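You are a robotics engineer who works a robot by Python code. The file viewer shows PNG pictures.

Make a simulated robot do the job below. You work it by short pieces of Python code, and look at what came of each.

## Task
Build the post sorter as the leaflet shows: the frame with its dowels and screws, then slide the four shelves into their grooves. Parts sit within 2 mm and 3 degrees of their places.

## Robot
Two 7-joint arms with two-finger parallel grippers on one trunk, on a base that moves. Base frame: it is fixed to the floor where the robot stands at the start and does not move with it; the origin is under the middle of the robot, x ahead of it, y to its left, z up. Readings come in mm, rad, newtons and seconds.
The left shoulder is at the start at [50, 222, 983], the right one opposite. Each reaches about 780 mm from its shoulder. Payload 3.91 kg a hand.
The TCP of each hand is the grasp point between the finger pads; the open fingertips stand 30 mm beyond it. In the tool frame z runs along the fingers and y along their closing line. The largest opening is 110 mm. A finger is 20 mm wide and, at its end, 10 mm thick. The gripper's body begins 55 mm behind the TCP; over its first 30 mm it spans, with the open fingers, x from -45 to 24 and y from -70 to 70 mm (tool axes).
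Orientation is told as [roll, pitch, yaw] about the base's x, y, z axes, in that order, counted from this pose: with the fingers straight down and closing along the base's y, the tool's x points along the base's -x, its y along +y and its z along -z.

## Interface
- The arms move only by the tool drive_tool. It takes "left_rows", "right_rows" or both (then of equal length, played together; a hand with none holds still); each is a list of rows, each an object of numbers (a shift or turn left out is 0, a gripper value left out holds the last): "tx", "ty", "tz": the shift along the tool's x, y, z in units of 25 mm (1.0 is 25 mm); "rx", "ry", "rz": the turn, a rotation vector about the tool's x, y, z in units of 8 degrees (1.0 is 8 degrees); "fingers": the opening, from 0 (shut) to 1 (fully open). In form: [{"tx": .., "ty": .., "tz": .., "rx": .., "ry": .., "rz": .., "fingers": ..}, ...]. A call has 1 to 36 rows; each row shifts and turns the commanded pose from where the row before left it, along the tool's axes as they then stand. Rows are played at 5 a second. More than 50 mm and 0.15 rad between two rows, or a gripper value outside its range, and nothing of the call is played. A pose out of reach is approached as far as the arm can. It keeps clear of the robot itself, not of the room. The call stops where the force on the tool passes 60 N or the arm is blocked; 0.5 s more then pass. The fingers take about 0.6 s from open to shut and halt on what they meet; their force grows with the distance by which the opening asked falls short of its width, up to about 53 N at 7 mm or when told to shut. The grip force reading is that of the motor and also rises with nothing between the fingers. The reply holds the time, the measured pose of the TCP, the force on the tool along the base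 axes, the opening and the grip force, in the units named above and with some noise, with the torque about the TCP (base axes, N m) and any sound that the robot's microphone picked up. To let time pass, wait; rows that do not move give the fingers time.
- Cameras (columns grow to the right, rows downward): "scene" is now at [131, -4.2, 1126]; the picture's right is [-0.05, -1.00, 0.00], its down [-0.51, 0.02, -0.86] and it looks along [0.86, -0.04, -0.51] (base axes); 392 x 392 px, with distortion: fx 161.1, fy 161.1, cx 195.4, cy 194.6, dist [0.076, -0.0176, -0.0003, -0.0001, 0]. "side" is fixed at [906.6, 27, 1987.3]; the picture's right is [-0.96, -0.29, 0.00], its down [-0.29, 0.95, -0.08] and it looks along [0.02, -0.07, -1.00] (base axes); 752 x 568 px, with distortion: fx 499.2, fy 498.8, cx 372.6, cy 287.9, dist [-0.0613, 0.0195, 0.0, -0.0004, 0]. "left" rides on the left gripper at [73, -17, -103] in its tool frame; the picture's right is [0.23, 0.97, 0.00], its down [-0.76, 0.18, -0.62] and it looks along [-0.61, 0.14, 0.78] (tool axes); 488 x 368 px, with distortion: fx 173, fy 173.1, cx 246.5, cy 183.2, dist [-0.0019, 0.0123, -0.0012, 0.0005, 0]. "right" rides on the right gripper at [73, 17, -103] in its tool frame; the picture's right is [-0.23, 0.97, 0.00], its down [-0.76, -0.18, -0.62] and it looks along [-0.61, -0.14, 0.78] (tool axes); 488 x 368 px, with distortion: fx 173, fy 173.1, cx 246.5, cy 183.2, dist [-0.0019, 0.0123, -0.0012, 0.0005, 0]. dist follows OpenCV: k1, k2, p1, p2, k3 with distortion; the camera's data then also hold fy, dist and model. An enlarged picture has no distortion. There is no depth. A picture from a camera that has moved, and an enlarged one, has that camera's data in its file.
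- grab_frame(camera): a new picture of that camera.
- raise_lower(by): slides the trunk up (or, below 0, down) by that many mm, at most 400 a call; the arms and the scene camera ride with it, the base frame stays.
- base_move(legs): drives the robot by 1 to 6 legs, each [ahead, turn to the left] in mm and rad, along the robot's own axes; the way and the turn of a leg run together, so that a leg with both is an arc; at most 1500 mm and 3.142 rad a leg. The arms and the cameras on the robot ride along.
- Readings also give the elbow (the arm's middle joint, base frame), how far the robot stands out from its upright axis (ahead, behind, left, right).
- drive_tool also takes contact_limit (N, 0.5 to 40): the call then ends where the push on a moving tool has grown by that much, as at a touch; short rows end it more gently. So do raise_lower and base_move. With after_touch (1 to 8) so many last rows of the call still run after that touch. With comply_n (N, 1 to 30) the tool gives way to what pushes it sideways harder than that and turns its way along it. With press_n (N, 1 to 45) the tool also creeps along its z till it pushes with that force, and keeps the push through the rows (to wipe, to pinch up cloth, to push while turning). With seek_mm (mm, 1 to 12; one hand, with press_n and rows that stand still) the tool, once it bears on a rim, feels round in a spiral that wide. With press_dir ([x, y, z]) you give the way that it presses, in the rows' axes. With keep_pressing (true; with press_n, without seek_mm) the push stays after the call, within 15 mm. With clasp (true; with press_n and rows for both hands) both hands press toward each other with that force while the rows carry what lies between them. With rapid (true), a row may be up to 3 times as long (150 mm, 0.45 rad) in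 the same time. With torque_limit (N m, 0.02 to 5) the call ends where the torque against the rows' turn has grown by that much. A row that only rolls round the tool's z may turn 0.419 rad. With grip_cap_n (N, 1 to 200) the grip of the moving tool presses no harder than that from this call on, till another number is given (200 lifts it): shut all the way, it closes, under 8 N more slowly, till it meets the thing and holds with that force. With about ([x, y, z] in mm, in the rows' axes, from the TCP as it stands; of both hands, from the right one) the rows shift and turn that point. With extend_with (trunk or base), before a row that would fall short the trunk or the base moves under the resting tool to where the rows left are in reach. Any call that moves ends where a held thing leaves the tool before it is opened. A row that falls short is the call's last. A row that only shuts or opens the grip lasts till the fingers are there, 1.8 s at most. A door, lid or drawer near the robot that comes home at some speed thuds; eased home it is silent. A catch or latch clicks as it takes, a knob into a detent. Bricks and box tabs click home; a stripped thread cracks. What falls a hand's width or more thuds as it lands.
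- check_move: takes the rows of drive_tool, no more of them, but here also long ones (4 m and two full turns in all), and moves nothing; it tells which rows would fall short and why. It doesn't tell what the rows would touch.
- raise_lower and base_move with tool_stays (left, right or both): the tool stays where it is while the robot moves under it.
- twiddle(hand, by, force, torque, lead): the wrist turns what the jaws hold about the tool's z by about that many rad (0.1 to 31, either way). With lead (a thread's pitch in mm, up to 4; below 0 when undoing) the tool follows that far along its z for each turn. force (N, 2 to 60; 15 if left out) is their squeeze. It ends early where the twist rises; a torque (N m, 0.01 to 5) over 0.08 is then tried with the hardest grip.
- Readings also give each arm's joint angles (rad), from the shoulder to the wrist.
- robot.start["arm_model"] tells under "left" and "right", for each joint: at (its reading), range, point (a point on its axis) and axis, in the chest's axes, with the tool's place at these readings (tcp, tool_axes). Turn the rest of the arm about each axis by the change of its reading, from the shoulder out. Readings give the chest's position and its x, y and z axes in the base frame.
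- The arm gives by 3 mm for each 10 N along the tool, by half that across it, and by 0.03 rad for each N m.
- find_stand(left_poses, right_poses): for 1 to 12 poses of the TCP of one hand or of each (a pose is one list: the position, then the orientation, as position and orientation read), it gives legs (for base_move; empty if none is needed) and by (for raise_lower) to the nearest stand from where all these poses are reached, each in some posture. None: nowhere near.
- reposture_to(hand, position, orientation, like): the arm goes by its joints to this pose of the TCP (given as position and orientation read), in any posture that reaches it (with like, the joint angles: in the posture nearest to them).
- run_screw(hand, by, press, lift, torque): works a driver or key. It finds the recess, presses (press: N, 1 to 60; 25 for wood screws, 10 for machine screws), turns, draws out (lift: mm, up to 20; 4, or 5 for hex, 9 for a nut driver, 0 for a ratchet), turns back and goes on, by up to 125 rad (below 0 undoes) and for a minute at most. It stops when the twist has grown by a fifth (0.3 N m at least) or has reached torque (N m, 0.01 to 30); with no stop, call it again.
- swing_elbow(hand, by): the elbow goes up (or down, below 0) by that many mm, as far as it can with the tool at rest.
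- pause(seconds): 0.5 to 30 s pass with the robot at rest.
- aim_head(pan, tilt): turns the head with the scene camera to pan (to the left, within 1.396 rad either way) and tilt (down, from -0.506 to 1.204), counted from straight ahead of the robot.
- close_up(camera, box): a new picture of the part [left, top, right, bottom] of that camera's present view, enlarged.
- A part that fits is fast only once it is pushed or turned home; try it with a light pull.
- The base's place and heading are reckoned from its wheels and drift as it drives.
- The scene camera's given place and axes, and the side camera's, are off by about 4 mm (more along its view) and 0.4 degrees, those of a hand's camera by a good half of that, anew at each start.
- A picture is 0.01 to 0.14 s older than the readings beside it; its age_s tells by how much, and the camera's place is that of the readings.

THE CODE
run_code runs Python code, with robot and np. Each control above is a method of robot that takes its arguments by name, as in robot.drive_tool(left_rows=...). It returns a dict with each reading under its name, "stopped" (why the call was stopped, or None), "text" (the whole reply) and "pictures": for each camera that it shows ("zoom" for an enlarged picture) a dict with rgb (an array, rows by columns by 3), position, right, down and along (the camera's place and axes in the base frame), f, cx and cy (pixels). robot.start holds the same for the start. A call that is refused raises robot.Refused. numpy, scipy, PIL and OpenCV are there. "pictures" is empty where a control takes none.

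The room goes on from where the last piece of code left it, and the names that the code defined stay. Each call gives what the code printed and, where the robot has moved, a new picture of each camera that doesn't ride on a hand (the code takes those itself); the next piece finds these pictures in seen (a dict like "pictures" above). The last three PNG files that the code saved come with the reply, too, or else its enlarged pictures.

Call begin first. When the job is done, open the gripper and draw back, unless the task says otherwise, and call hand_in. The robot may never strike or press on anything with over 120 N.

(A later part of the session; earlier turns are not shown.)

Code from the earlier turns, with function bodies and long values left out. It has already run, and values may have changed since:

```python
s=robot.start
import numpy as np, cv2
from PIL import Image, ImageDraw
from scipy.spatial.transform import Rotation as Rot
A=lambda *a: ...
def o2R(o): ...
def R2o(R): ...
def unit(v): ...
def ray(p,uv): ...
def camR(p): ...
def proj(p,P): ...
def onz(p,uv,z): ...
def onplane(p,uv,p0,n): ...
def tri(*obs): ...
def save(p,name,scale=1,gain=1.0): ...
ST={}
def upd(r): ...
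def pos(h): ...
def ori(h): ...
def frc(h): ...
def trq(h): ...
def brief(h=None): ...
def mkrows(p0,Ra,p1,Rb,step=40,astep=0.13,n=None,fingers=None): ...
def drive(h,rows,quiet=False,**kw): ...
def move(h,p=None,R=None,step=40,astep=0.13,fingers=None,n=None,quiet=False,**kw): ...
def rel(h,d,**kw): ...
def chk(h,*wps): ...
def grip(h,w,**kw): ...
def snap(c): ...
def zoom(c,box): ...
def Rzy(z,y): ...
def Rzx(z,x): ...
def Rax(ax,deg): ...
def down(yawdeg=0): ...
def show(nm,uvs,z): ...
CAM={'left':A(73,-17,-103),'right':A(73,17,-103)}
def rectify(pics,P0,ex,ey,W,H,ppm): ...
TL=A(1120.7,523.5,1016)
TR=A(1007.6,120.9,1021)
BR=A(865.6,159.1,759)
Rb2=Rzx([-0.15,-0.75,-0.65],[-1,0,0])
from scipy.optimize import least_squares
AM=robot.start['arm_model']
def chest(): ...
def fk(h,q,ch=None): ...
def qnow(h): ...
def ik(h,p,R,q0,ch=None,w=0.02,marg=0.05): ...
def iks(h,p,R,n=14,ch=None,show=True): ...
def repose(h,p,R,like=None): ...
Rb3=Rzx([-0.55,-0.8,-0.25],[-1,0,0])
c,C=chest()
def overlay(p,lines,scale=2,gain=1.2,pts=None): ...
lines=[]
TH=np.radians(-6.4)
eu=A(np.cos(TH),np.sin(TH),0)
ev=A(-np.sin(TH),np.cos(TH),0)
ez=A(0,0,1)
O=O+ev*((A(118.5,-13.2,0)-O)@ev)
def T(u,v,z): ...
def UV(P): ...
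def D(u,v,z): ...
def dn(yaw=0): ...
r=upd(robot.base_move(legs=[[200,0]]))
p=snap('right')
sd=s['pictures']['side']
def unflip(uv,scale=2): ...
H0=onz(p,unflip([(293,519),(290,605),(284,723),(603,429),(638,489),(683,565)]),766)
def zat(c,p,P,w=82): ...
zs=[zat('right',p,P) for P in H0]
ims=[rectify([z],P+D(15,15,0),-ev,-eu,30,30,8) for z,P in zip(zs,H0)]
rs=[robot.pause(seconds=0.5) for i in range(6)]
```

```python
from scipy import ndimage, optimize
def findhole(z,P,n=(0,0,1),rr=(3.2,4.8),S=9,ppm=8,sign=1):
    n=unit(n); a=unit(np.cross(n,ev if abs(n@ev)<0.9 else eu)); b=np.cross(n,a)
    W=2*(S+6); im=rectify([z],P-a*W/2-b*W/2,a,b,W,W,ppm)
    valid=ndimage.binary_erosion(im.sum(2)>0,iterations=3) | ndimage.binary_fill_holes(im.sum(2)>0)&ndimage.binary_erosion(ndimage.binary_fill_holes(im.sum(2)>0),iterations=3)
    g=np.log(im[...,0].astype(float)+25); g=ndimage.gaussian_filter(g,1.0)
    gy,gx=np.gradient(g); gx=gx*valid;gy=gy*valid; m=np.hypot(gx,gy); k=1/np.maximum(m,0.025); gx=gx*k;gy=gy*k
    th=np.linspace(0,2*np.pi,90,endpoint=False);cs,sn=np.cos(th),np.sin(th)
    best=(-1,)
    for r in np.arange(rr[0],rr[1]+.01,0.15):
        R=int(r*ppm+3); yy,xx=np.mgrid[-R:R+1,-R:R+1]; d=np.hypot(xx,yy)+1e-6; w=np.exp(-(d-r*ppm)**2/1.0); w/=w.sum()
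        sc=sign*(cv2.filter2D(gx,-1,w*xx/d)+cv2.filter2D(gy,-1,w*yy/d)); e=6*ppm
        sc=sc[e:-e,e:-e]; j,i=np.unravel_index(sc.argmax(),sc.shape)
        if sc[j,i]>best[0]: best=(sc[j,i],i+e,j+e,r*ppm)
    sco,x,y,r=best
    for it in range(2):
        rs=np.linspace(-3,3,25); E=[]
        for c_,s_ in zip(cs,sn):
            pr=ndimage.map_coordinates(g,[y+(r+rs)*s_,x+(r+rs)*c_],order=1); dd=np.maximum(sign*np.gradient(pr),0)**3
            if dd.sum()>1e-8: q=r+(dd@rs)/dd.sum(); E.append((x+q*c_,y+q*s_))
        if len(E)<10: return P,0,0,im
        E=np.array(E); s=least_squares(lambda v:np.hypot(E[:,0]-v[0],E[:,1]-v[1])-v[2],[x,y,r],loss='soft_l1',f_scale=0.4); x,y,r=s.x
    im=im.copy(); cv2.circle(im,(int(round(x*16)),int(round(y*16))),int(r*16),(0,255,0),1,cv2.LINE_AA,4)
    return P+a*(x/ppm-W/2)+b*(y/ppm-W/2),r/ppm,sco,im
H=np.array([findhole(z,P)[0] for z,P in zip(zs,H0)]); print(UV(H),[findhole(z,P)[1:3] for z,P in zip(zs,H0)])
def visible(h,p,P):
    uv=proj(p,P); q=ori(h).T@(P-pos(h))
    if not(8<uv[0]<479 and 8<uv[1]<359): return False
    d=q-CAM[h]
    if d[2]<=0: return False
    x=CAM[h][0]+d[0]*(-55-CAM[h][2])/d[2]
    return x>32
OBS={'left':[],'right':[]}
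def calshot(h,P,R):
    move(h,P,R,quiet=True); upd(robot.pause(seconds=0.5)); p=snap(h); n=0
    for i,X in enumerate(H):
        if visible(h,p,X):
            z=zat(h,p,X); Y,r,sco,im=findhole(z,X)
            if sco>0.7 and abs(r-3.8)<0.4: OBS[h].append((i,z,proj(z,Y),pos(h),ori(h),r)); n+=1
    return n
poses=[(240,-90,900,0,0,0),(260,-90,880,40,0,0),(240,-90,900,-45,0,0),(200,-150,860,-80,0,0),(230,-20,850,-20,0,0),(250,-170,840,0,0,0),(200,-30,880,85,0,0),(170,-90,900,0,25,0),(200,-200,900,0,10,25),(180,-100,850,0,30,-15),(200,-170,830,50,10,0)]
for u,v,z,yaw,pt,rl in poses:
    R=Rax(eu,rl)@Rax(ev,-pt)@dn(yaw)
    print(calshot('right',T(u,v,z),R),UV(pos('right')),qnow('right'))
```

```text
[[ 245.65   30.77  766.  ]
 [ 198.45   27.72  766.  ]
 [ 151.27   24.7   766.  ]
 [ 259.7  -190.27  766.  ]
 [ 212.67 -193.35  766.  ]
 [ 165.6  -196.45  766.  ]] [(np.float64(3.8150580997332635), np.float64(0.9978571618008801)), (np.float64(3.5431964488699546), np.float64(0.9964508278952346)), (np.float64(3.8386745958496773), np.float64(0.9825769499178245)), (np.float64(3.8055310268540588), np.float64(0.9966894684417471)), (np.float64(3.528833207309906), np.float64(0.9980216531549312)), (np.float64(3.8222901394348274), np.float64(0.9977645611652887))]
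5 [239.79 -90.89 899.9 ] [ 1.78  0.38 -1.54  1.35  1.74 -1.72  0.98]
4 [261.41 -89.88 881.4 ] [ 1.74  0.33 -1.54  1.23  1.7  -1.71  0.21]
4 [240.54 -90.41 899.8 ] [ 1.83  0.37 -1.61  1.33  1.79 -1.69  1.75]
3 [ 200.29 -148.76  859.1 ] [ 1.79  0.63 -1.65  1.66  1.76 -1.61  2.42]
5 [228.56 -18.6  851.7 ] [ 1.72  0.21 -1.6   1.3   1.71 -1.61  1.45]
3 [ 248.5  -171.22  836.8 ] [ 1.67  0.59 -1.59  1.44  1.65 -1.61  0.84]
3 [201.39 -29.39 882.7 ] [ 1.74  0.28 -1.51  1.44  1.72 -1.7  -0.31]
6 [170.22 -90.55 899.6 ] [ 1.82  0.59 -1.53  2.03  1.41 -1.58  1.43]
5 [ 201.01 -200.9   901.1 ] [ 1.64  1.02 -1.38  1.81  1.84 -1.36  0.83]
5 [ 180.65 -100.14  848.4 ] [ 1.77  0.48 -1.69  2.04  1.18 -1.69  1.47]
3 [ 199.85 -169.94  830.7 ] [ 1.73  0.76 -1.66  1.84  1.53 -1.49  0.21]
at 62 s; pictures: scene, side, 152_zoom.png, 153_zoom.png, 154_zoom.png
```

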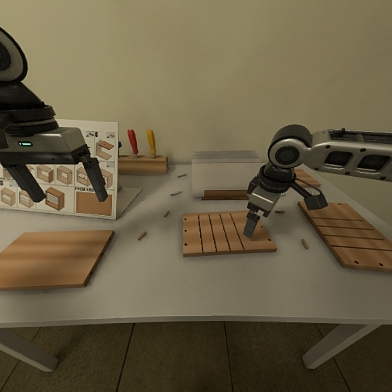

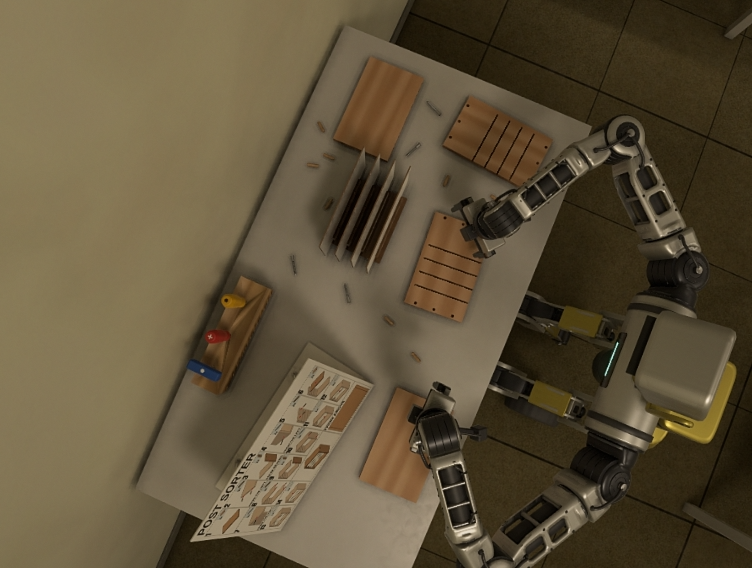

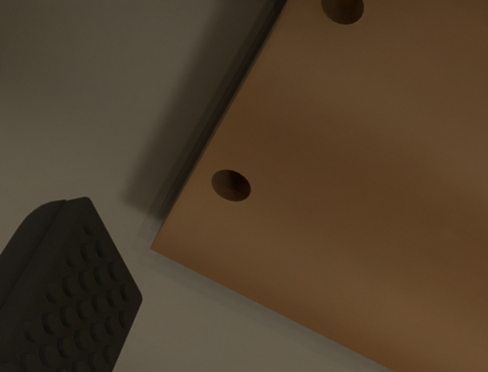

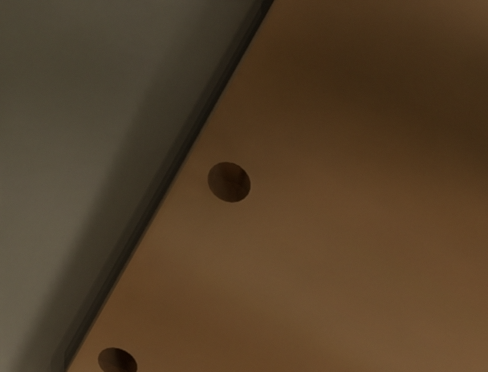

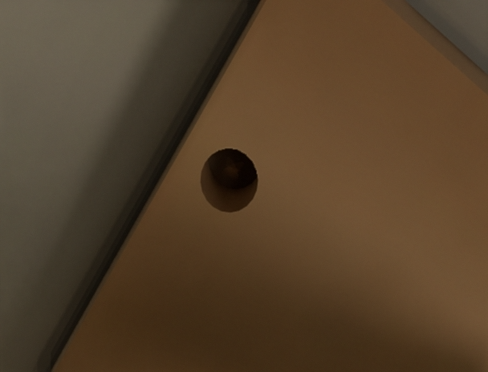

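```python
move('right',T(150,-200,920),dn()); move('right',T(120,-400,950),dn())
poses=[(240,-60,900,0,0,0),(260,-60,880,-40,0,0),(240,-60,900,45,0,0),(200,-30,860,70,0,0),(230,0,850,20,0,0),(230,-110,850,0,0,0),(200,-90,880,-75,0,0),(170,-70,900,0,25,0),(200,30,900,0,10,-25),(180,-60,850,0,30,15),(200,0,830,-50,10,0)]
for u,v,z,yaw,pt,rl in poses:
    R=Rax(eu,rl)@Rax(ev,-pt)@dn(yaw)
    print(calshot('left',T(u,v,z),R),UV(pos('left')),qnow('left'))
move('left',T(150,200,930),dn())
def corr(z,x):
    q=dict(z); M=camR(z); q['position']=np.array(z['position'])+M@x[:3]; M2=M@Rot.from_rotvec(x[3:6]).as_matrix()
    q['right'],q['down'],q['along']=M2.T; return q
def res(x,hands):
    X=x[12:].reshape(6,3); out=[]
    for k,h in enumerate(['left','right']):
        if h not in hands: continue
        for i,z,uv,_,_,_ in OBS[h]:
            q=corr(z,x[6*k:6*k+6]*A(1,1,1,.01,.01,.01)); d=np.linalg.norm(X[i]-q['position'])
            out+=list((proj(q,X[i])-uv)*d/z['f'])
    return np.r_[out,x[:12]*0.01]
SOL={}
for hands in (['left'],['right'],['left','right']):
    sol=least_squares(res,np.r_[np.zeros(12),H.ravel()],args=(hands,),loss='soft_l1',f_scale=0.4); SOL[tuple(hands)]=sol.x
    print(hands,sol.x[:12],'rms',sol.fun[:-12].std(),np.abs(sol.fun[:-12]).max()); print(UV(sol.x[12:].reshape(6,3)).round(2).tolist())
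save(np.zeros((8,8,3)),'a.png')
```

```text
5 [238.13 -60.89 901.7 ] [ 1.83 -0.09 -1.62  0.92  1.82 -1.67  1.02]
4 [258.67 -59.19 878.4 ] [ 1.79 -0.14 -1.63  0.78  1.79 -1.66  0.23]
3 [242.37 -59.21 900.1 ] [ 1.86 -0.1  -1.66  0.89  1.87 -1.66  1.78]
3 [201.76 -29.05 858.4 ] [ 1.85  0.1  -1.73  1.31  1.87 -1.52  2.41]
4 [229.04   0.48 851.4 ] [ 1.79  0.15 -1.7   1.26  1.81 -1.55  1.44]
5 [ 229.88 -112.03  851.7 ] [ 1.74 -0.27 -1.64  0.76  1.77 -1.61  1.03]
3 [199.28 -89.5  879.  ] [ 1.78 -0.1  -1.55  1.08  1.75 -1.66 -0.11]
6 [168.65 -71.2  899.7 ] [ 1.96  0.05 -1.66  1.64  1.52 -1.48  1.59]
6 [202.31  30.58 899.9 ] [ 1.72  0.57 -1.48  1.74  1.73 -1.25  1.22]
5 [181.83 -59.56 850.2 ] [ 1.9  -0.08 -1.81  1.58  1.39 -1.58  1.57]
3 [197.66  -0.63 830.9 ] [ 1.78  0.24 -1.72  1.59  1.6  -1.43  0.48]
['left'] [ 0.35  1.   -2.3  -0.    0.15 -0.56 -0.   -0.    0.   -0.    0.    0.  ] rms 0.6254676135816388 1.6363014135669918
[[248.37, 33.87, 766.81], [200.6, 30.79, 766.48], [152.83, 27.61, 766.21], [263.22, -189.31, 768.44], [215.43, -192.62, 768.55], [167.78, -195.58, 769.51]]
['right'] [ 0.    0.    0.    0.    0.    0.    1.17  0.29 -0.58  0.03 -0.08  0.01] rms 0.5706656420227243 2.3253345876245914
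[[248.67, 34.12, 763.15], [200.47, 31.12, 763.39], [152.34, 28.04, 763.44], [262.55, -191.04, 763.21], [214.59, -194.08, 763.15], [166.65, -197.05, 763.12]]
['left', 'right'] [-0.54 -0.6  -1.67 -0.16  0.27  0.21  1.08  1.93 -0.91  0.25 -0.02  0.09] rms 0.8473874074066057 3.724465698324444
[[248.81, 33.84, 764.98], [200.71, 30.83, 765.19], [152.86, 27.74, 765.47], [262.59, -190.57, 765.14], [214.88, -193.57, 764.92], [166.96, -196.94, 764.84]]
at 93 s; pictures: scene, side, a.png
```

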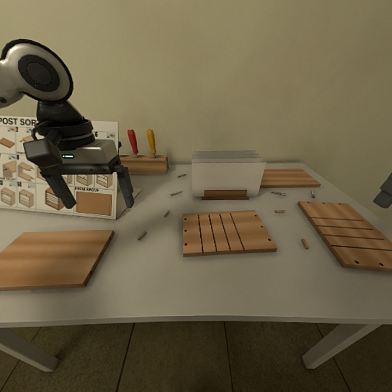

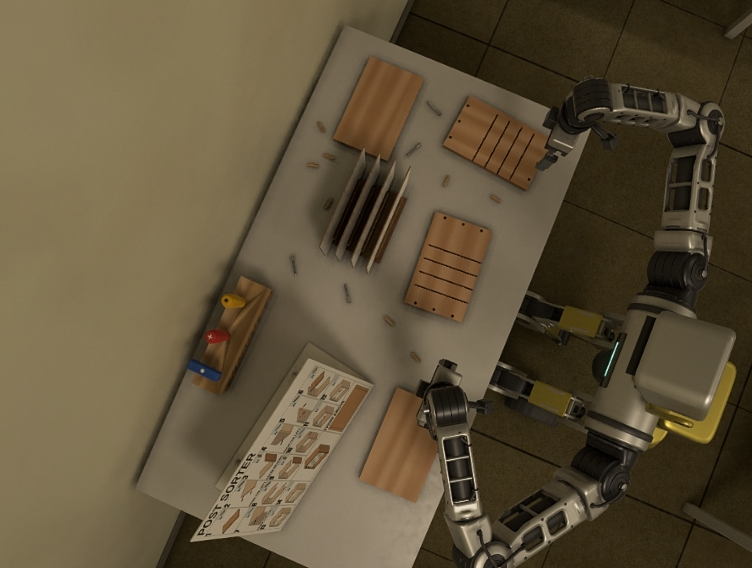

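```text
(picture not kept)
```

```python
def camtool(h,z,p=None,R=None):
    p=pos(h) if p is None else p; R=ori(h) if R is None else R
    return R.T@(np.array(z['position'])-p), R.T@camR(z)
for h in ('left','right'):
    cs=[camtool(h,z,p_,R_) for i,z,uv,p_,R_,r_ in OBS[h]]
    print(h,np.mean([c[0] for c in cs],0),np.std([c[0] for c in cs],0)); 
    Mm=Rot.from_matrix([c[1] for c in cs]).mean(); print(Mm.as_matrix().T.round(4).tolist(), (Mm.inv()*Rot.from_matrix([c[1] for c in cs])).as_rotvec().std(0).round(4).tolist())
    globals()['CT_'+h]=(np.mean([c[0] for c in cs],0),Mm.as_matrix())
def intool(h,z):
    q=dict(z); c,M=globals()['CT_'+h]; q['position']=c; q['right'],q['down'],q['along']=M.T; return q
FZ={}
move('left',T(100,100,900),dn()); move('right',T(80,-280,900),dn())
for h in ('left','right'):
    ims=[]
    for w in (110,30):
        grip(h,w); upd(robot.pause(seconds=0.5)); W=ST[h+'_grip_width']; p=intool(h,snap(h))
        for sg in(-1,1):
            z=intool(h,zat(h,p,A(0,sg*W/2,27),w=82)); FZ[h,w,sg]=(z,W)
            box=[A(10,sg*W/2,10),A(10,sg*W/2,30),A(-10,sg*W/2,30),A(-10,sg*W/2,10)]
            ims.append(np.array(overlay(z,[],scale=1,gain=2.2,pts=[(b,'red') for b in box])))
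        print(h,W)
    save(np.vstack([np.hstack(ims[:2]),np.hstack(ims[2:])]),h+'.png')
```

```text
left [  72.8   -16.35 -102.32] [0.91 0.93 1.14]
[[0.2273, 0.9738, 0.0003], [-0.7616, 0.178, -0.6231], [-0.6068, 0.1414, 0.7822]] [0.0009, 0.0014, 0.001]
right [  73.24   16.97 -102.08] [0.59 1.05 0.86]
[[-0.228, 0.9737, -0.0003], [-0.7617, -0.1786, -0.6228], [-0.6065, -0.1417, 0.7824]] [0.0012, 0.0017, 0.001]
  !err left [ 0.94 -1.19  2.4 ] 0.009 | []
  !err right [-0.63 -2.28  1.1 ] 0.005 | []
left 110.0
left 30.1
right 110.0
right 30.2
at 100 s; pictures: scene, side, left.png, right.png
```

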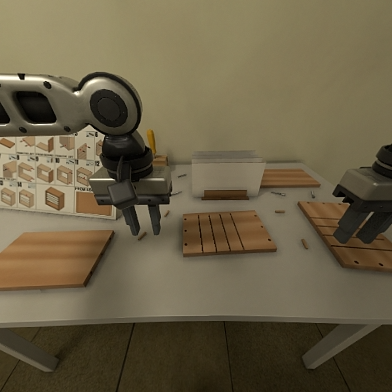

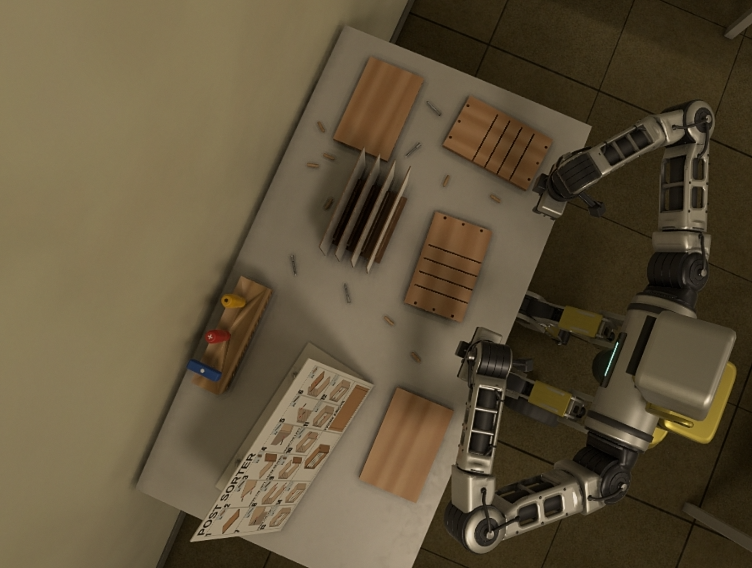

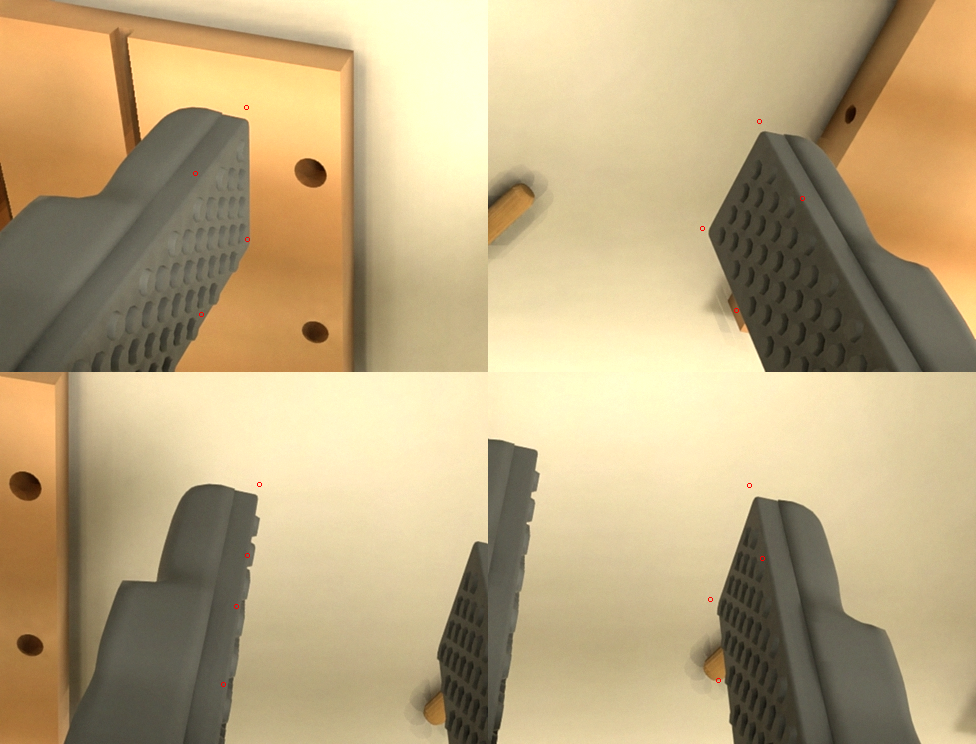

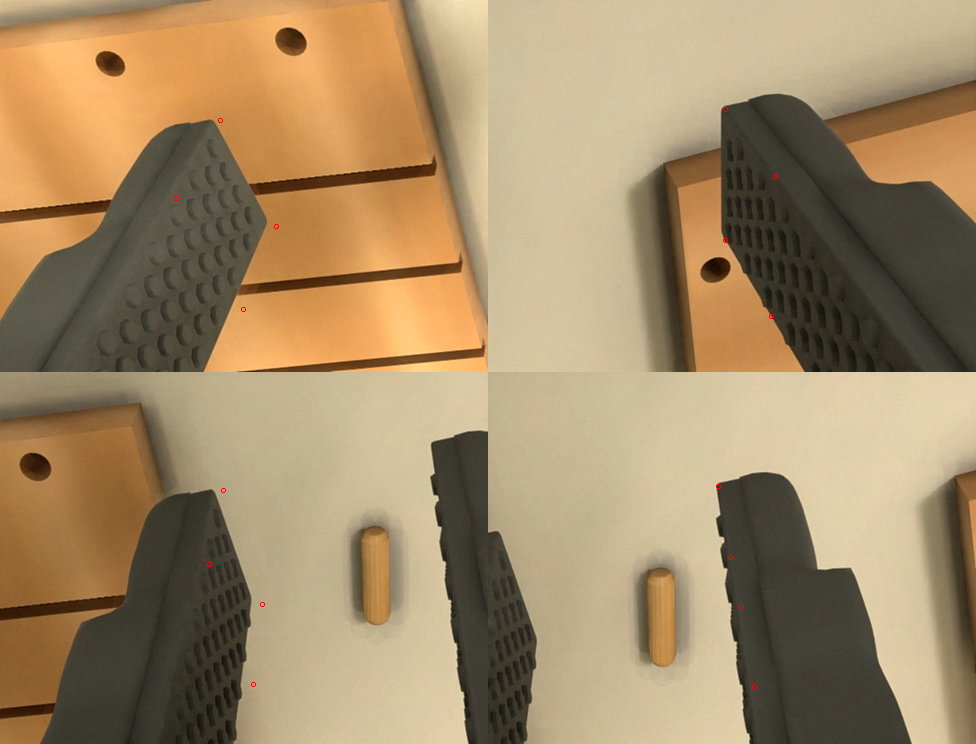

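```python
FO={'left':[(110,-1,1,(248,120)),(110,-1,-1,(249,243)),(110,1,1,(275,131)),(110,1,-1,(220,233)),(30,-1,1,(257,123)),(30,1,1,(269,125)),(30,1,-1,(229,240))],
    'right':[(110,-1,1,(213,120)),(110,-1,-1,(266,222)),(110,1,1,(234,107)),(110,1,-1,(234,232)),(30,-1,1,(213,118)),(30,-1,-1,(251,233)),(30,1,1,(229,111))]}
def campose(h,x):
    c,M=globals()['CT_'+h]; return CAM[h]+x[:3], M@Rot.from_rotvec(x[3:6]*0.01).as_matrix()
def setcam(z,c,M):
    q=dict(z); q['position']=c; q['right'],q['down'],q['along']=M.T; return q
def res2(x,mode):
    out=[];o2=[]
    for k,h in enumerate(['left','right']):
        c,M=campose(h,x[6*k:6*k+6]); X=x[14:32].reshape(6,3)+(x[32:35] if k==0 else 0)
        for w,sg,fx,uv in FO[h]:
            z,W=FZ[h,w,sg]; o2+=list((proj(setcam(z,c,M),A(fx*x[12],sg*(W/2+x[13]),30))-uv)*150/z['f']*3)
        c0,M0=globals()['CT_'+h]
        for i,z,uv,p_,R_,_ in OBS[h]:
            Rp=camR(z)@M0.T; pp=np.array(z['position'])-Rp@CAM[h]
            if mode==1: pp,Rp=p_,R_
            if mode==2: pp=(pp+p_)/2; Rp=Rot.from_matrix([Rp,R_]).mean().as_matrix()
            q=setcam(z,pp+Rp@c,Rp@M); out+=list((proj(q,X[i])-uv)*np.linalg.norm(X[i]-q['position'])/z['f'])
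    return np.r_[out,o2,x[:12]*np.tile([.2,.2,.2,1,1,1],2),x[32:35]*.05]
n1=2*(len(OBS['left'])+len(OBS['right']))
for mode in (0,1,2):
    sol=least_squares(res2,np.r_[np.zeros(12),9.7,0.8,H.ravel(),0,0,0],args=(mode,)); SOL[mode]=sol.x
    print(mode,sol.x[:14],sol.x[32:],'rms',sol.fun[:n1].std().round(2),(sol.fun[n1:n1+28]/3).std().round(2)); print(UV(sol.x[14:32].reshape(6,3)).round(1).tolist())
for k in range(4):
    r=robot.grab_frame(camera='left'); print(r['pictures']['left']['position'],r.get('left_position'),list(r.keys())[:6])
    r=robot.pause(seconds=0.5); print(r['left_position'],r['left_orientation'])
save(np.zeros((8,8,3)),'a.png')
```

```text
0 [ 2.37 -0.63 -0.52 -0.5   0.13  0.12  0.06  1.13  0.18 -0.12 -0.09 -0.07  9.78  0.95] [0.31 0.5  2.13] rms 0.74 0.29
[[248.3, 33.5, 763.2], [200.2, 30.3, 763.5], [152.4, 27.3, 763.5], [262.0, -190.5, 763.8], [214.5, -193.5, 763.5], [166.7, -196.5, 763.9]]
1 [ 2.68  0.01  0.1  -0.7  -0.23  0.23  0.28  1.63 -0.11 -0.26 -0.44  0.05  9.8   0.95] [0.05 0.59 0.68] rms 0.7 0.26
[[248.5, 32.7, 765.1], [200.6, 29.7, 765.2], [152.9, 27.2, 764.7], [262.7, -191.5, 764.1], [214.2, -194.2, 765.0], [166.3, -197.2, 764.8]]
2 [ 2.52 -0.31 -0.2  -0.6  -0.05  0.17  0.17  1.38  0.04 -0.19 -0.27 -0.01  9.79  0.94] [0.18 0.54 1.4 ] rms 0.49 0.26
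[[248.4, 33.1, 764.1], [200.4, 30.0, 764.3], [152.6, 27.2, 764.1], [262.3, -191.0, 764.0], [214.3, -193.9, 764.2], [166.5, -196.8, 764.3]]
[ 613.9   14.3 1004.3] None ['stopped', 'text', 'taken', 'pictures']
[686.9, 22.5, 902.3] [0.003, 0.007, -0.109]
[ 613.9   14.3 1004.3] None ['stopped', 'text', 'taken', 'pictures']
[686.9, 22.5, 902.3] [0.003, 0.007, -0.109]
[ 613.9   14.3 1004.3] None ['stopped', 'text', 'taken', 'pictures']
[686.9, 22.5, 902.3] [0.003, 0.007, -0.109]
[ 613.9   14.3 1004.3] None ['stopped', 'text', 'taken', 'pictures']
[686.9, 22.5, 902.3] [0.003, 0.007, -0.109]
at 102 s; pictures: scene, side, a.png
```

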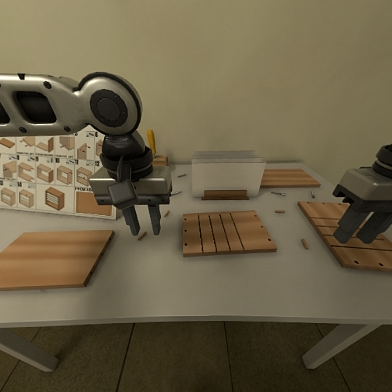

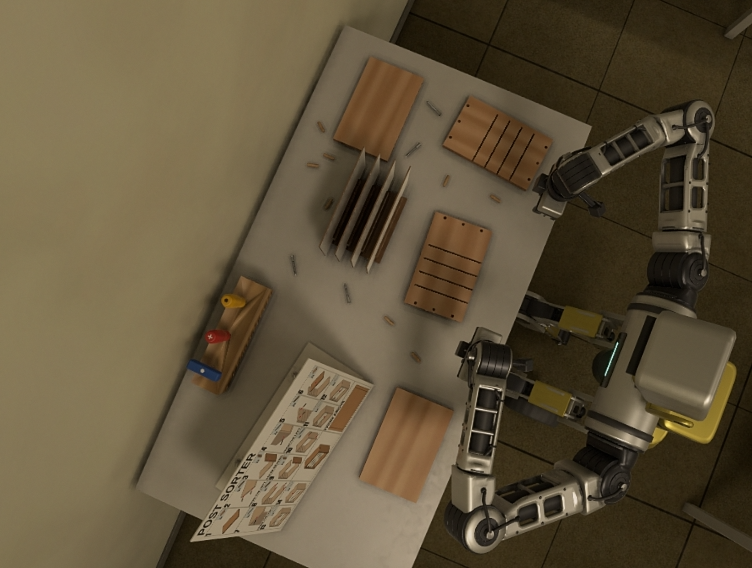

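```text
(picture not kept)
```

```python
CAL={h:campose(h,SOL[2][6*k:6*k+6]) for k,h in enumerate(['left','right'])}
np.save('cal.npy',np.array([CAL,CT_left,CT_right],dtype=object),allow_pickle=True)
EST={}
def rpos(h): return np.array(ST[h+'_position'],float)
def rori(h): return o2R(ST[h+'_orientation'])
def resync(h=None):
    for k in ([h] if h else ['left','right']): EST[k]=(rpos(k),rori(k))
def pos(h): return EST[h][0].copy()
def ori(h): return EST[h][1].copy()
resync()
def rdiff(Ra,Rb): return Rot.from_matrix(Rb@Ra.T).as_rotvec()
def blend(h,p,R,g=0.35):
    e=rpos(h)-p; w=rdiff(R,rori(h))
    if np.linalg.norm(e)>3.8 or np.linalg.norm(w)>0.02: resync(h)
    else: EST[h]=(p+g*e,Rot.from_rotvec(g*w).as_matrix()@R)
    return e,w
def play(p,R,rows):
    for r in rows:
        p=p+R@A(r.get('tx',0),r.get('ty',0),r.get('tz',0))*25
        R=R@Rot.from_rotvec(A(r.get('rx',0),r.get('ry',0),r.get('rz',0))*np.radians(8)).as_matrix()
    return p,R
def extra(r):
    keys=set(r.keys()); return [l for l in r['text'].split('\n') if l.split(':')[0] not in keys and l.strip()]
def drive(h,rows,quiet=False,g=0.35,**kw):
    for i in range(0,len(rows),36):
        p,R=play(pos(h),ori(h),rows[i:i+36])
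        r=upd(robot.drive_tool(**{h+'_rows':rows[i:i+36]},**kw))
        if r['stopped'] or any(k in kw for k in('press_n','comply_n','about','extend_with')): resync(h)
        else: blend(h,p,R,g)
        ex=extra(r)
        if ex and not quiet: print('  >',ex)
        if r['stopped']:
            if not quiet: print('STOP',r['stopped'])
            break
    o='left' if h=='right' else 'right'; blend(o,pos(o),ori(o),0.1)
    return r
def move(h,p=None,R=None,step=40,astep=0.13,fingers=None,n=None,quiet=False,**kw):
    p=pos(h) if p is None else np.array(p,float); R=ori(h) if R is None else R
    r=drive(h,mkrows(pos(h),ori(h),p,R,step,astep,n,fingers),quiet=quiet,**kw)
    e=rpos(h)-p; ea=np.linalg.norm(rdiff(rori(h),R))
    if not quiet and not r['stopped'] and (np.linalg.norm(e)>3.8 or ea>0.025): print('  !err',h,e,round(ea,3))
    return r
def grip(h,w,**kw):
    r=upd(robot.drive_tool(**{h+'_rows':[{'fingers':float(np.clip(w/110,0,1))}]},**kw))
    if extra(r): print('  >',extra(r))
    blend(h,pos(h),ori(h),0.1); return r
def repose(h,p,R,like=None):
    kw={} if like is None else {'like':[float(x) for x in like]}
    r=upd(robot.reposture_to(hand=h,position=[float(x) for x in p],orientation=[float(x) for x in R2o(R)],**kw)); blend(h,np.array(p,float),R,0.5)
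    if extra(r) or r['stopped']: print('  >',extra(r),r['stopped'])
    return r
def base(legs,**kw):
    r=upd(robot.base_move(legs=[[float(a),float(b)] for a,b in legs],**kw))
    if r['stopped'] or extra(r): print('BASE',r['stopped'],extra(r))
    upd(robot.pause(seconds=0.5)); resync(); return r
def trunk(by,**kw):
    r=upd(robot.raise_lower(by=float(by),**kw))
    if r['stopped'] or extra(r): print('TRUNK',r['stopped'],extra(r))
    resync(); return r
def stand():
    x,y,a=ST['robot x, y, heading']; c,C=chest(); print('stand uv',UV(c).round(),'heading',round(np.degrees(a-TH),1))
def fixcam(h,z):
    if h not in CAL: return z
    c0,M0=globals()['CT_'+h]; Rp=camR(z)@M0.T; pp=np.array(z['position'])-Rp@CAM[h]
    if np.linalg.norm(pp-pos(h))<5:
        pp=0.35*pp+0.65*pos(h); Rp=Rot.from_matrix([Rp,ori(h)]).mean([0.5,0.5]).as_matrix()
    c,M=CAL[h]; q=setcam(z,pp+Rp@c,Rp@M); q['tcp']=(pp,Rp); q['cam']=h; return q
def snap(c): return fixcam(c,robot.grab_frame(camera=c)['pictures'][c])
def zoom(c,box): return fixcam(c,robot.close_up(camera=c,box=[int(round(b)) for b in box])['pictures']['zoom'])
def intool(h,z): return setcam(z,*CAL[h])
def brief(h=None):
    for k in ([h] if h else ['left','right']):
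        F=np.array(ST.get(k+'_mean force',ST[k+'_ft_force'])) if False else frc(k); Tq=trq(k)
        print(k,'uvz',UV(rpos(k)).round(1),'z->',(DV(rori(k)[:,2])).round(3).tolist(),'F',DV(F).round(1),'T',DV(Tq),'w',ST[k+'_grip_width'],'g',ST[k+'_grip_force'],'q',qnow(k))
def DV(d): d=np.array(d,float); return np.stack([d@eu,d@ev,d@ez],-1)
def meanF(h,sec=1.0):
    r=upd(robot.pause(seconds=sec)); return DV(r[h+'_mean force'])
def autog(im,t=150):
    m=np.percentile(im[im.sum(2)>0].max(1),70) if (im.sum(2)>0).any() else t
    return np.clip(im*min(3,t/max(m,1)),0,255).astype(np.uint8)
def topview(pics,u0,u1,v0,v1,z,ppm=2,grid=50,marks=None):
    im=Image.fromarray(autog(rectify(pics,T(u1,v1,z),-ev,-eu,v1-v0,u1-u0,ppm))); d=ImageDraw.Draw(im)
    for u in np.arange(np.ceil(u0/grid)*grid,u1+.1,grid):
        d.text((1,(u1-u)*ppm-5),'%d'%u,fill='yellow')
        for v in np.arange(np.ceil(v0/grid)*grid,v1+.1,grid):
            x,y=(v1-v)*ppm,(u1-u)*ppm; d.line([x-3,y,x+3,y],fill='cyan'); d.line([x,y-3,x,y+3],fill='cyan')
    for v in np.arange(np.ceil(v0/grid)*grid,v1+.1,grid): d.text(((v1-v)*ppm-8,1),'%d'%v,fill='yellow')
    for m in (marks or []):
        m=np.atleast_2d(m); xy=[((v1-b[1])*ppm,(u1-b[0])*ppm) for b in m]
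        if len(xy)>1: d.line(xy,fill='red')
        else: x,y=xy[0]; d.ellipse([x-3,y-3,x+3,y+3],outline='red')
    return im
def zgrid(h,p,pts,nx=2,ny=2):
    uv=np.atleast_2d(proj(p,pts)); Hh,Ww=p['rgb'].shape[:2]
    l,t=np.maximum(uv.min(0)-4,0); r,b=np.minimum(uv.max(0)+4,[Ww,Hh]); out=[]
    for i in range(nx):
        for j in range(ny): out.append(zoom(h,[max(0,l+(r-l)*i/nx-2),max(0,t+(b-t)*j/ny-2),min(Ww,l+(r-l)*(i+1)/nx+2),min(Hh,t+(b-t)*(j+1)/ny+2)]))
    return out
ZT=748.0
grip('left',110);grip('right',110)
move('left',T(130,350,930),Rax(ev,-10)@dn()); brief('left')
p=snap('left'); zs=zgrid('left',p,[T(u,v,764) for u in(-20,230) for v in (210,500)])
topview([p]+zs,-40,300,160,540,764,2.4).save('a.png')
```

```text
left uvz [128.8 351.1 928.2] z-> [0.171, -0.001, -0.985] F [-0.   0.2 -0.1] T [0.   0.   0.03] w 109.7 g 0.1 q [ 2.03  1.33 -1.64  1.96  1.72 -1.74  0.64]
at 106 s; pictures: scene, side, a.png
```

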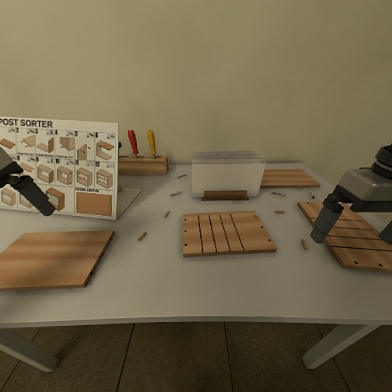

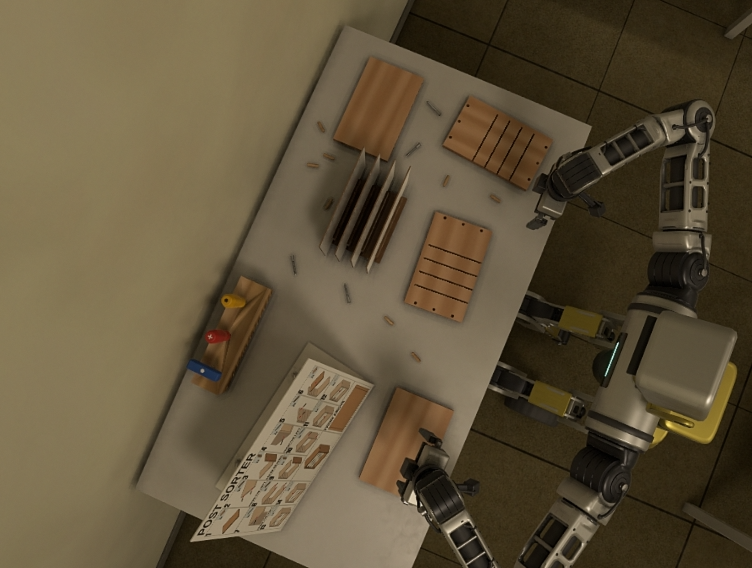

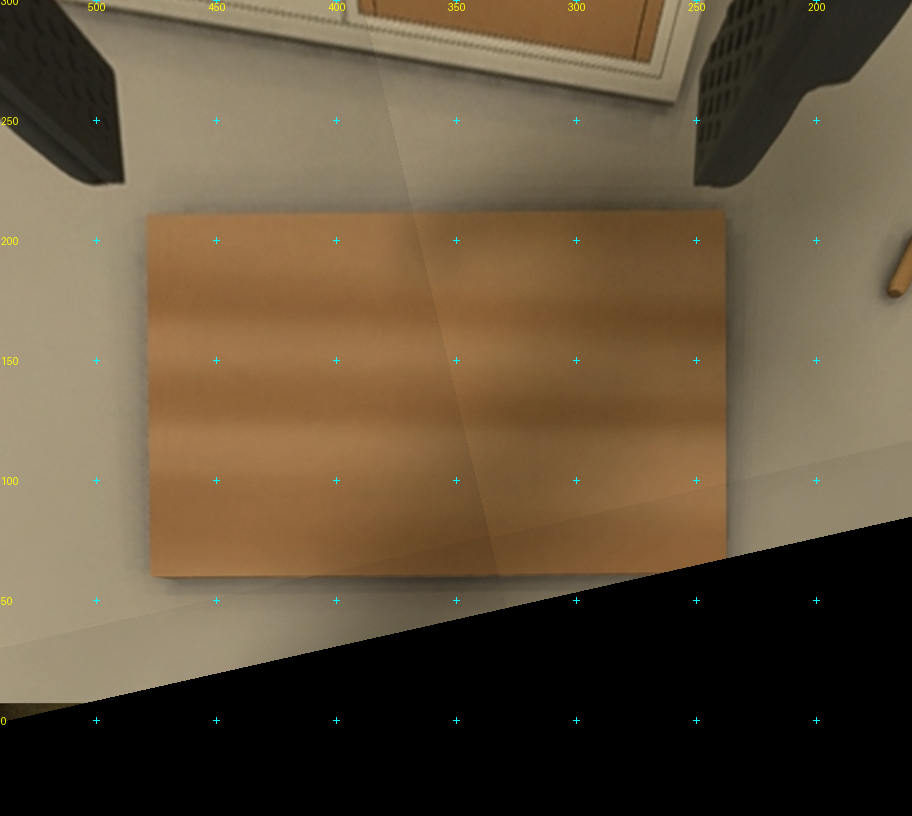

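```python
move('left',T(229,358,830),dn()); move('left',T(229,358,790),dn())
r=move('left',T(229,358,770),dn(),step=1.5,contact_limit=3); brief('left'); print(r['text'][:0])
print(meanF('left'))
```

```text
STOP stopped in row 9 (left hand): the force on the tool changed by as much as was asked; the commanded pose now lies on the row's line, as far along as the tool got
left uvz [228.8 357.2 780.3] z-> [0.001, -0.001, -1.0] F [ 0.3 -0.3  0.5] T [0.05 0.02 0.02] w 109.7 g 0.2 q [ 1.73  1.01 -1.85  1.47  1.67 -1.44  0.44]

[-0.07 -0.11 -0.01]
at 112 s; pictures: scene, side
```

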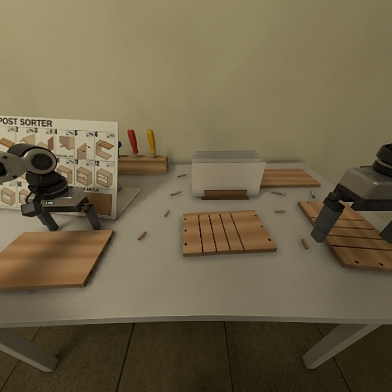

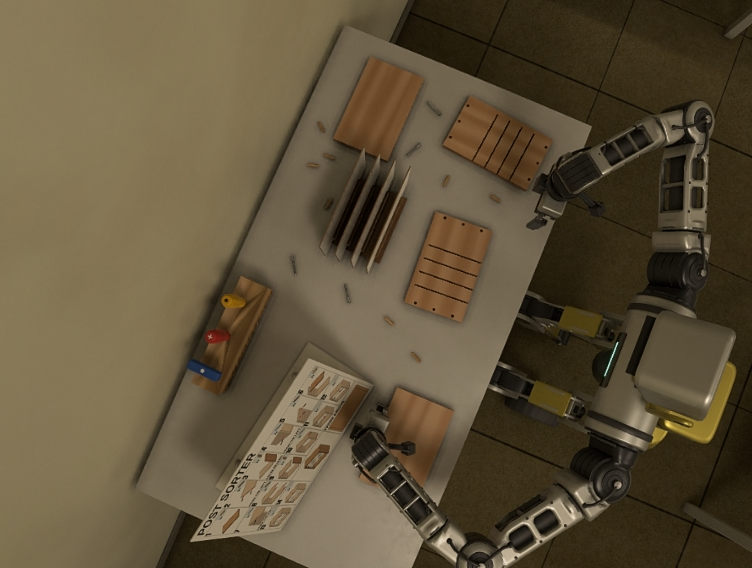

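```python
ZT=749.5
move('left',T(229,358,784),dn())
move('left',T(190,358,784),dn(),step=8); brief('left')
move('left',T(120,358,784),dn(),step=8); brief('left')
move('left',T(126,358,784),dn()); move('left',T(126,358,815),dn()); move('left',T(55,358,805),dn())
r=move('left',T(55,358,788),dn(),step=1.5,contact_limit=3); brief('left')
z0=pos('left')[2]
rel('left',[0,0,-4],n=3); print(meanF('left')); brief('left')
for k in range(3):
    rel('left',D(0,-10,0),n=3); print(meanF('left',0.5))
p=snap('left'); topview([p],-60,200,160,540,765,2).save('a.png')
```

```text
left uvz [190.7 358.8 784.3] z-> [0.005, -0.001, -1.0] F [ 1.2 -0.2  0.3] T [ 0.02 -0.03 -0.03] w 109.7 g 0.1 q [ 1.75  1.13 -1.84  1.66  1.64 -1.46  0.52]
left uvz [120.1 357.9 782.4] z-> [0.005, -0.003, -1.0] F [ 1.4 -0.3  0.8] T [-0.06 -0.03  0.03] w 109.7 g 0.0 q [ 1.76  1.35 -1.82  1.96  1.58 -1.49  0.61]
STOP stopped in row 10 (left hand): the force on the tool changed by as much as was asked; the commanded pose now lies on the row's line, as far along as the tool got
left uvz [ 55.8 358.2 795.4] z-> [0.0, 0.002, -1.0] F [0.2 0.9 1. ] T [-0.02 -0.01  0.02] w 109.7 g 0.1 q [ 1.76  1.55 -1.75  2.2   1.58 -1.57  0.66]
  !err left [-0.1  0.   3.9] 0.004
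[-0.97  1.28  9.5 ]
left uvz [ 55.8 358.1 795.3] z-> [0.002, 0.001, -1.0] F [-1.3  1.   9.7] T [-0.08  0.1  -0.03] w 109.8 g 0.1 q [ 1.76  1.55 -1.75  2.2   1.58 -1.57  0.66]
[-0.51  4.71 12.22]
[-0.39  2.59  7.59]
[ 0.24  4.05 10.37]
at 127 s; pictures: scene, side, a.png
```

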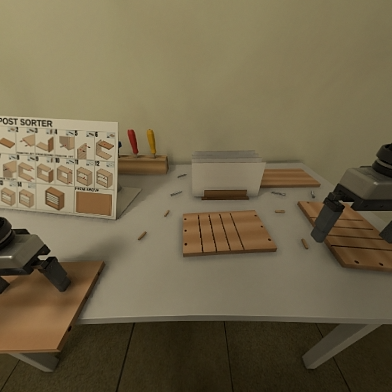

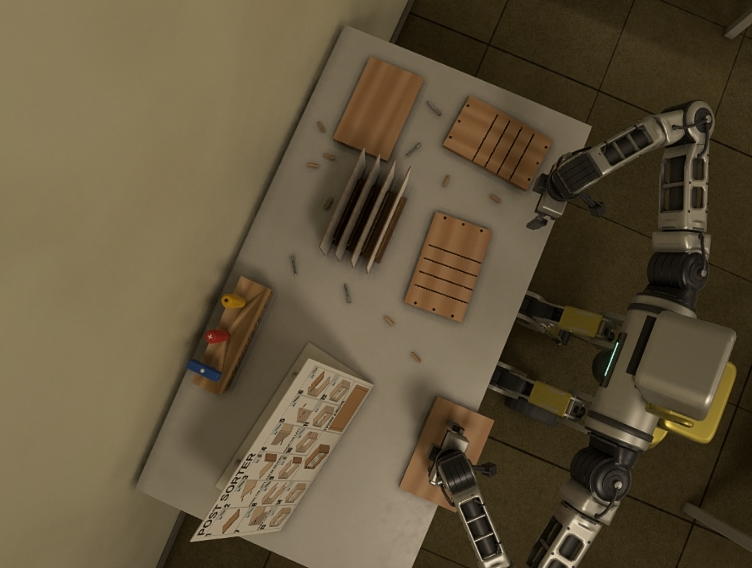

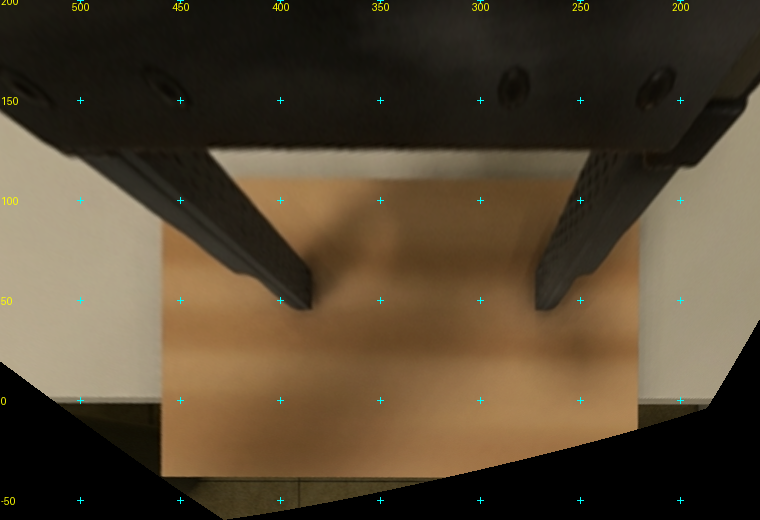

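```python
rel('left',[0,0,30]); resync('left')
move('left',T(40,482,825),dn(90),fingers=90/110); move('left',T(40,482,785),dn(90),contact_limit=5)
move('left',T(40,300,785),dn(90),step=10); brief('left')
p=snap('left'); q=snap('side')
move('left',T(40,140,785),dn(90),step=10); brief('left')
move('left',T(40,150,785),dn(90)); move('left',T(40,150,860),dn(90)); move('left',T(90,30,900),dn(0),fingers=1)
p=snap('left'); topview([p],-80,200,-160,200,765,2).save('a.png')
```

```text
!err left [-0.09  0.16 -4.63] 0.003
left uvz [ 38.1 299.3 785.4] z-> [0.0, 0.009, -1.0] F [-0.6  0.1  0.4] T [-0.01  0.01  0.02] w 89.9 g 0.0 q [ 1.55  1.44 -1.57  2.35  1.55 -1.57  2.48]
left uvz [ 39.6 140.9 784.8] z-> [0.001, 0.002, -1.0] F [-0.2 -0.3 -0.4] T [0.01 0.   0.  ] w 89.9 g 0.1 q [ 2.3   0.57 -2.37  2.34  1.83 -0.93  3.01]
at 145 s; pictures: scene, side, a.png
```

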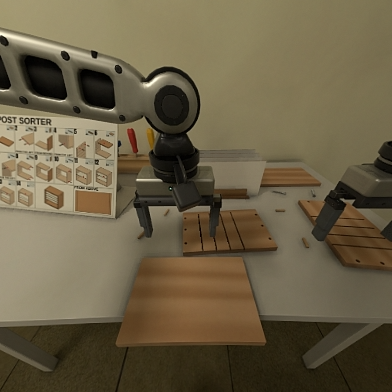

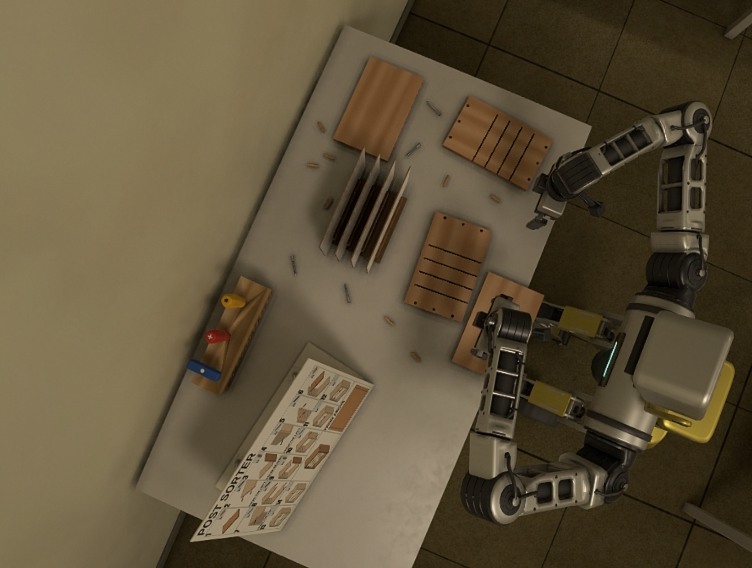

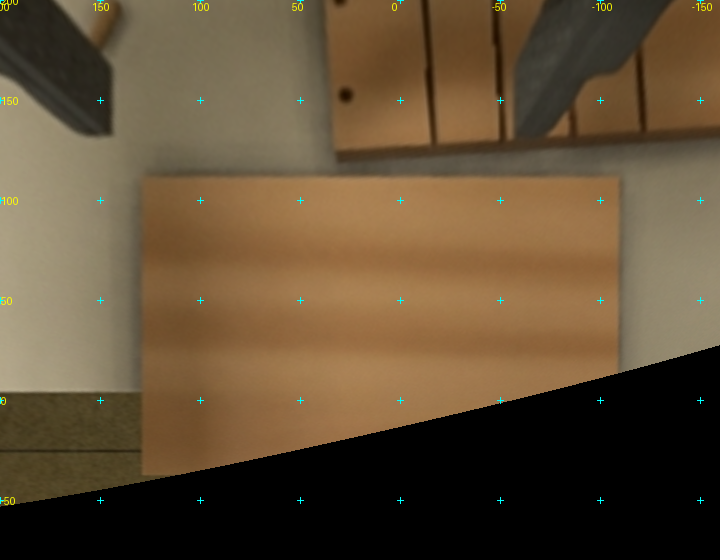

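```python
def CH(u,v,hd,z): return (T(u,v,z),Rax(ez,np.degrees(TH)+hd))
def track(h,q,poses,ch=None,show=True):
    rg=np.array(AM[h]['range']); p0,Ra,_=fk(h,q,ch); out=[]
    for p,R in poses:
        rv=rdiff(Ra,R); n=int(max(1,np.linalg.norm(rv)/0.6,np.linalg.norm(p-p0)/150)); worst=0
        for i in range(1,n+1):
            q,e,ea,pts=ik(h,p0+(p-p0)*i/n,Rot.from_rotvec(rv*i/n).as_matrix()@Ra,q,ch); worst=max(worst,e,ea*100)
        p0,Ra=p,R; m=np.minimum(q-rg[:,0],rg[:,1]-q); out.append((q,worst,m.min()))
        if show: print('   q',q,'err %.1f marg %.2f (j%d)'%(worst,m.min(),m.argmin()+1),'elbow',UV(pts[3]).round())
    return out
Rp=Rzx(eu,ev); Rup=Rzx(eu,ez); Rdn=Rzx(eu,-ez)
stand()
for ch in (CH(-430,0,0,1040),):
    o=iks('right',T(-60,10,758),Rp,ch=ch)
    for q,_,_ in o[:4]:
        print(q); track('right',q,[(T(-30,10,758),Rp),(T(0,0,950),Rp),(T(0,0,870),Rup),(T(0,0,950),Rp),(T(164,-195,890),Rdn)],ch)
```

```text
stand uv [-263.   -1.  979.] heading -0.0
q [-0.03  0.14 -1.09  1.84  1.67  1.11 -0.14] margin 0.54 elbow [ 170. -268.  743.]
q [ 0.78  0.19 -1.93  1.84 -0.84 -1.87 -2.95] margin 0.05 elbow [ 371. -304.  825.]
q [-0.55 -0.35 -0.55  1.84 -2.3  -0.4  -2.95] margin 0.05 elbow [  56. -117.  796.]
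[-0.03  0.14 -1.09  1.84  1.67  1.11 -0.14]
   q [ 0.03  0.12 -1.05  1.78  1.73  1.07 -0.14] err 0.0 marg 0.53 (j2) elbow [-361. -242.  743.]
   q [ 0.33 -0.01 -0.98  2.18  2.2   1.32 -0.8 ] err 0.0 marg 0.33 (j4) elbow [-272. -204.  763.]
   q [ 0.18  0.08 -0.99  2.05  2.04  1.15  1.01] err 0.0 marg 0.46 (j4) elbow [-317. -229.  748.]
   q [ 0.34  0.   -0.98  2.18  2.21  1.33 -0.79] err 0.0 marg 0.33 (j4) elbow [-269. -206.  764.]
   q [ 0.71  0.73 -0.97  1.85  2.63  0.9  -1.7 ] err 0.0 marg 0.23 (j5) elbow [-219. -409.  871.]
[ 0.78  0.19 -1.93  1.84 -0.84 -1.87 -2.95]
   q [ 0.78  0.22 -1.85  1.78 -0.83 -1.77 -2.95] err 0.0 marg 0.05 (j7) elbow [-177. -267.  826.]
   q [ 1.47  0.23 -1.83  2.18 -0.18 -1.96 -2.95] err 6.3 marg 0.05 (j6) elbow [ -88. -272. 1004.]
   q [ 0.35  0.18 -1.14  2.05 -1.02 -1.32 -2.02] err 0.0 marg 0.46 (j4) elbow [-270. -257.  765.]
   q [ 1.47  0.23 -1.83  2.18 -0.18 -1.96 -2.95] err 6.3 marg 0.05 (j6) elbow [ -88. -272. 1004.]
   q [ 2.46 -0.35 -2.52  2.39  0.86 -1.61 -2.95] err 215.8 marg 0.05 (j3) elbow [-195. -109. 1244.]
[-0.55 -0.35 -0.55  1.84 -2.3  -0.4  -2.95]
   q [-0.44 -0.35 -0.51  1.77 -2.25 -0.39 -2.95] err 4.2 marg 0.05 (j2) elbow [-483. -111.  783.]
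   q [-0.44 -0.35 -0.53  2.09 -2.31 -0.18 -2.95] err 68.4 marg 0.05 (j2) elbow [-481. -110.  782.]
   q [ 0.33  0.17 -1.12  2.05 -1.03 -1.31 -2.03] err 0.0 marg 0.46 (j4) elbow [-275. -254.  763.]
   q [ 1.47  0.23 -1.83  2.18 -0.18 -1.96 -2.95] err 6.3 marg 0.05 (j6) elbow [ -88. -272. 1004.]
   q [ 2.46 -0.35 -2.52  2.39  0.86 -1.61 -2.95] err 215.8 marg 0.05 (j3) elbow [-195. -109. 1244.]
at 145 s; pictures: none, as the robot has not moved
```

```python
move('left',T(150,250,930),dn(0)); move('right',T(40,-280,950),dn(0))
base([[-170,0]]); trunk(60); stand()
o=iks('right',T(-110,-100,880),Rp,n=1,show=False)
q,e,ea,_=ik('right',T(-110,-100,880),Rp,A(0.2,0.1,-1.05,1.9,1.8,1.1,-0.3)); print(q,e)
repose('right',T(-110,-100,880),Rp,q); brief('right')
move('right',T(-110,10,830),Rp,fingers=50/110); move('right',T(-100,10,757.5),Rp); brief('right')
move('left',T(100,130,900),dn(-50))
p=snap('left'); save(p['rgb'][::-1,::-1],'a.png',1.5)
p=snap('right'); save(np.rot90(p['rgb'],1),'b.png',1.5)
```

```text
stand uv [-429.   -0. 1040.] heading -0.1
[-0.27  0.37 -0.94  2.46  1.81  1.05 -0.5 ] 12.016161561901752
Traceback (most recent call last):
  File "code26", line 6, in <module>
    repose('right',T(-110,-100,880),Rp,q); brief('right')
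    ~~~~~~^^^^^^^^^^^^^^^^^^^^^^^^^^^^^^^
  File "code21", line 50, in repose
    r=upd(robot.reposture_to(hand=h,position=[float(x) for x in p],orientation=[float(x) for x in R2o(R)],**kw)); blend(h,np.array(p,float),R,0.5)
          ~~~~~~~~~~~~~~~~~~^^^^^^^^^^^^^^^^^^^^^^^^^^^^^^^^^^^^^^^^^^^^^^^^^^^^^^^^^^^^^^^^^^^^^^^^^^^^^^^^^^^
Refused: it found no way there; nothing moved
at 152 s; pictures: scene, side
```

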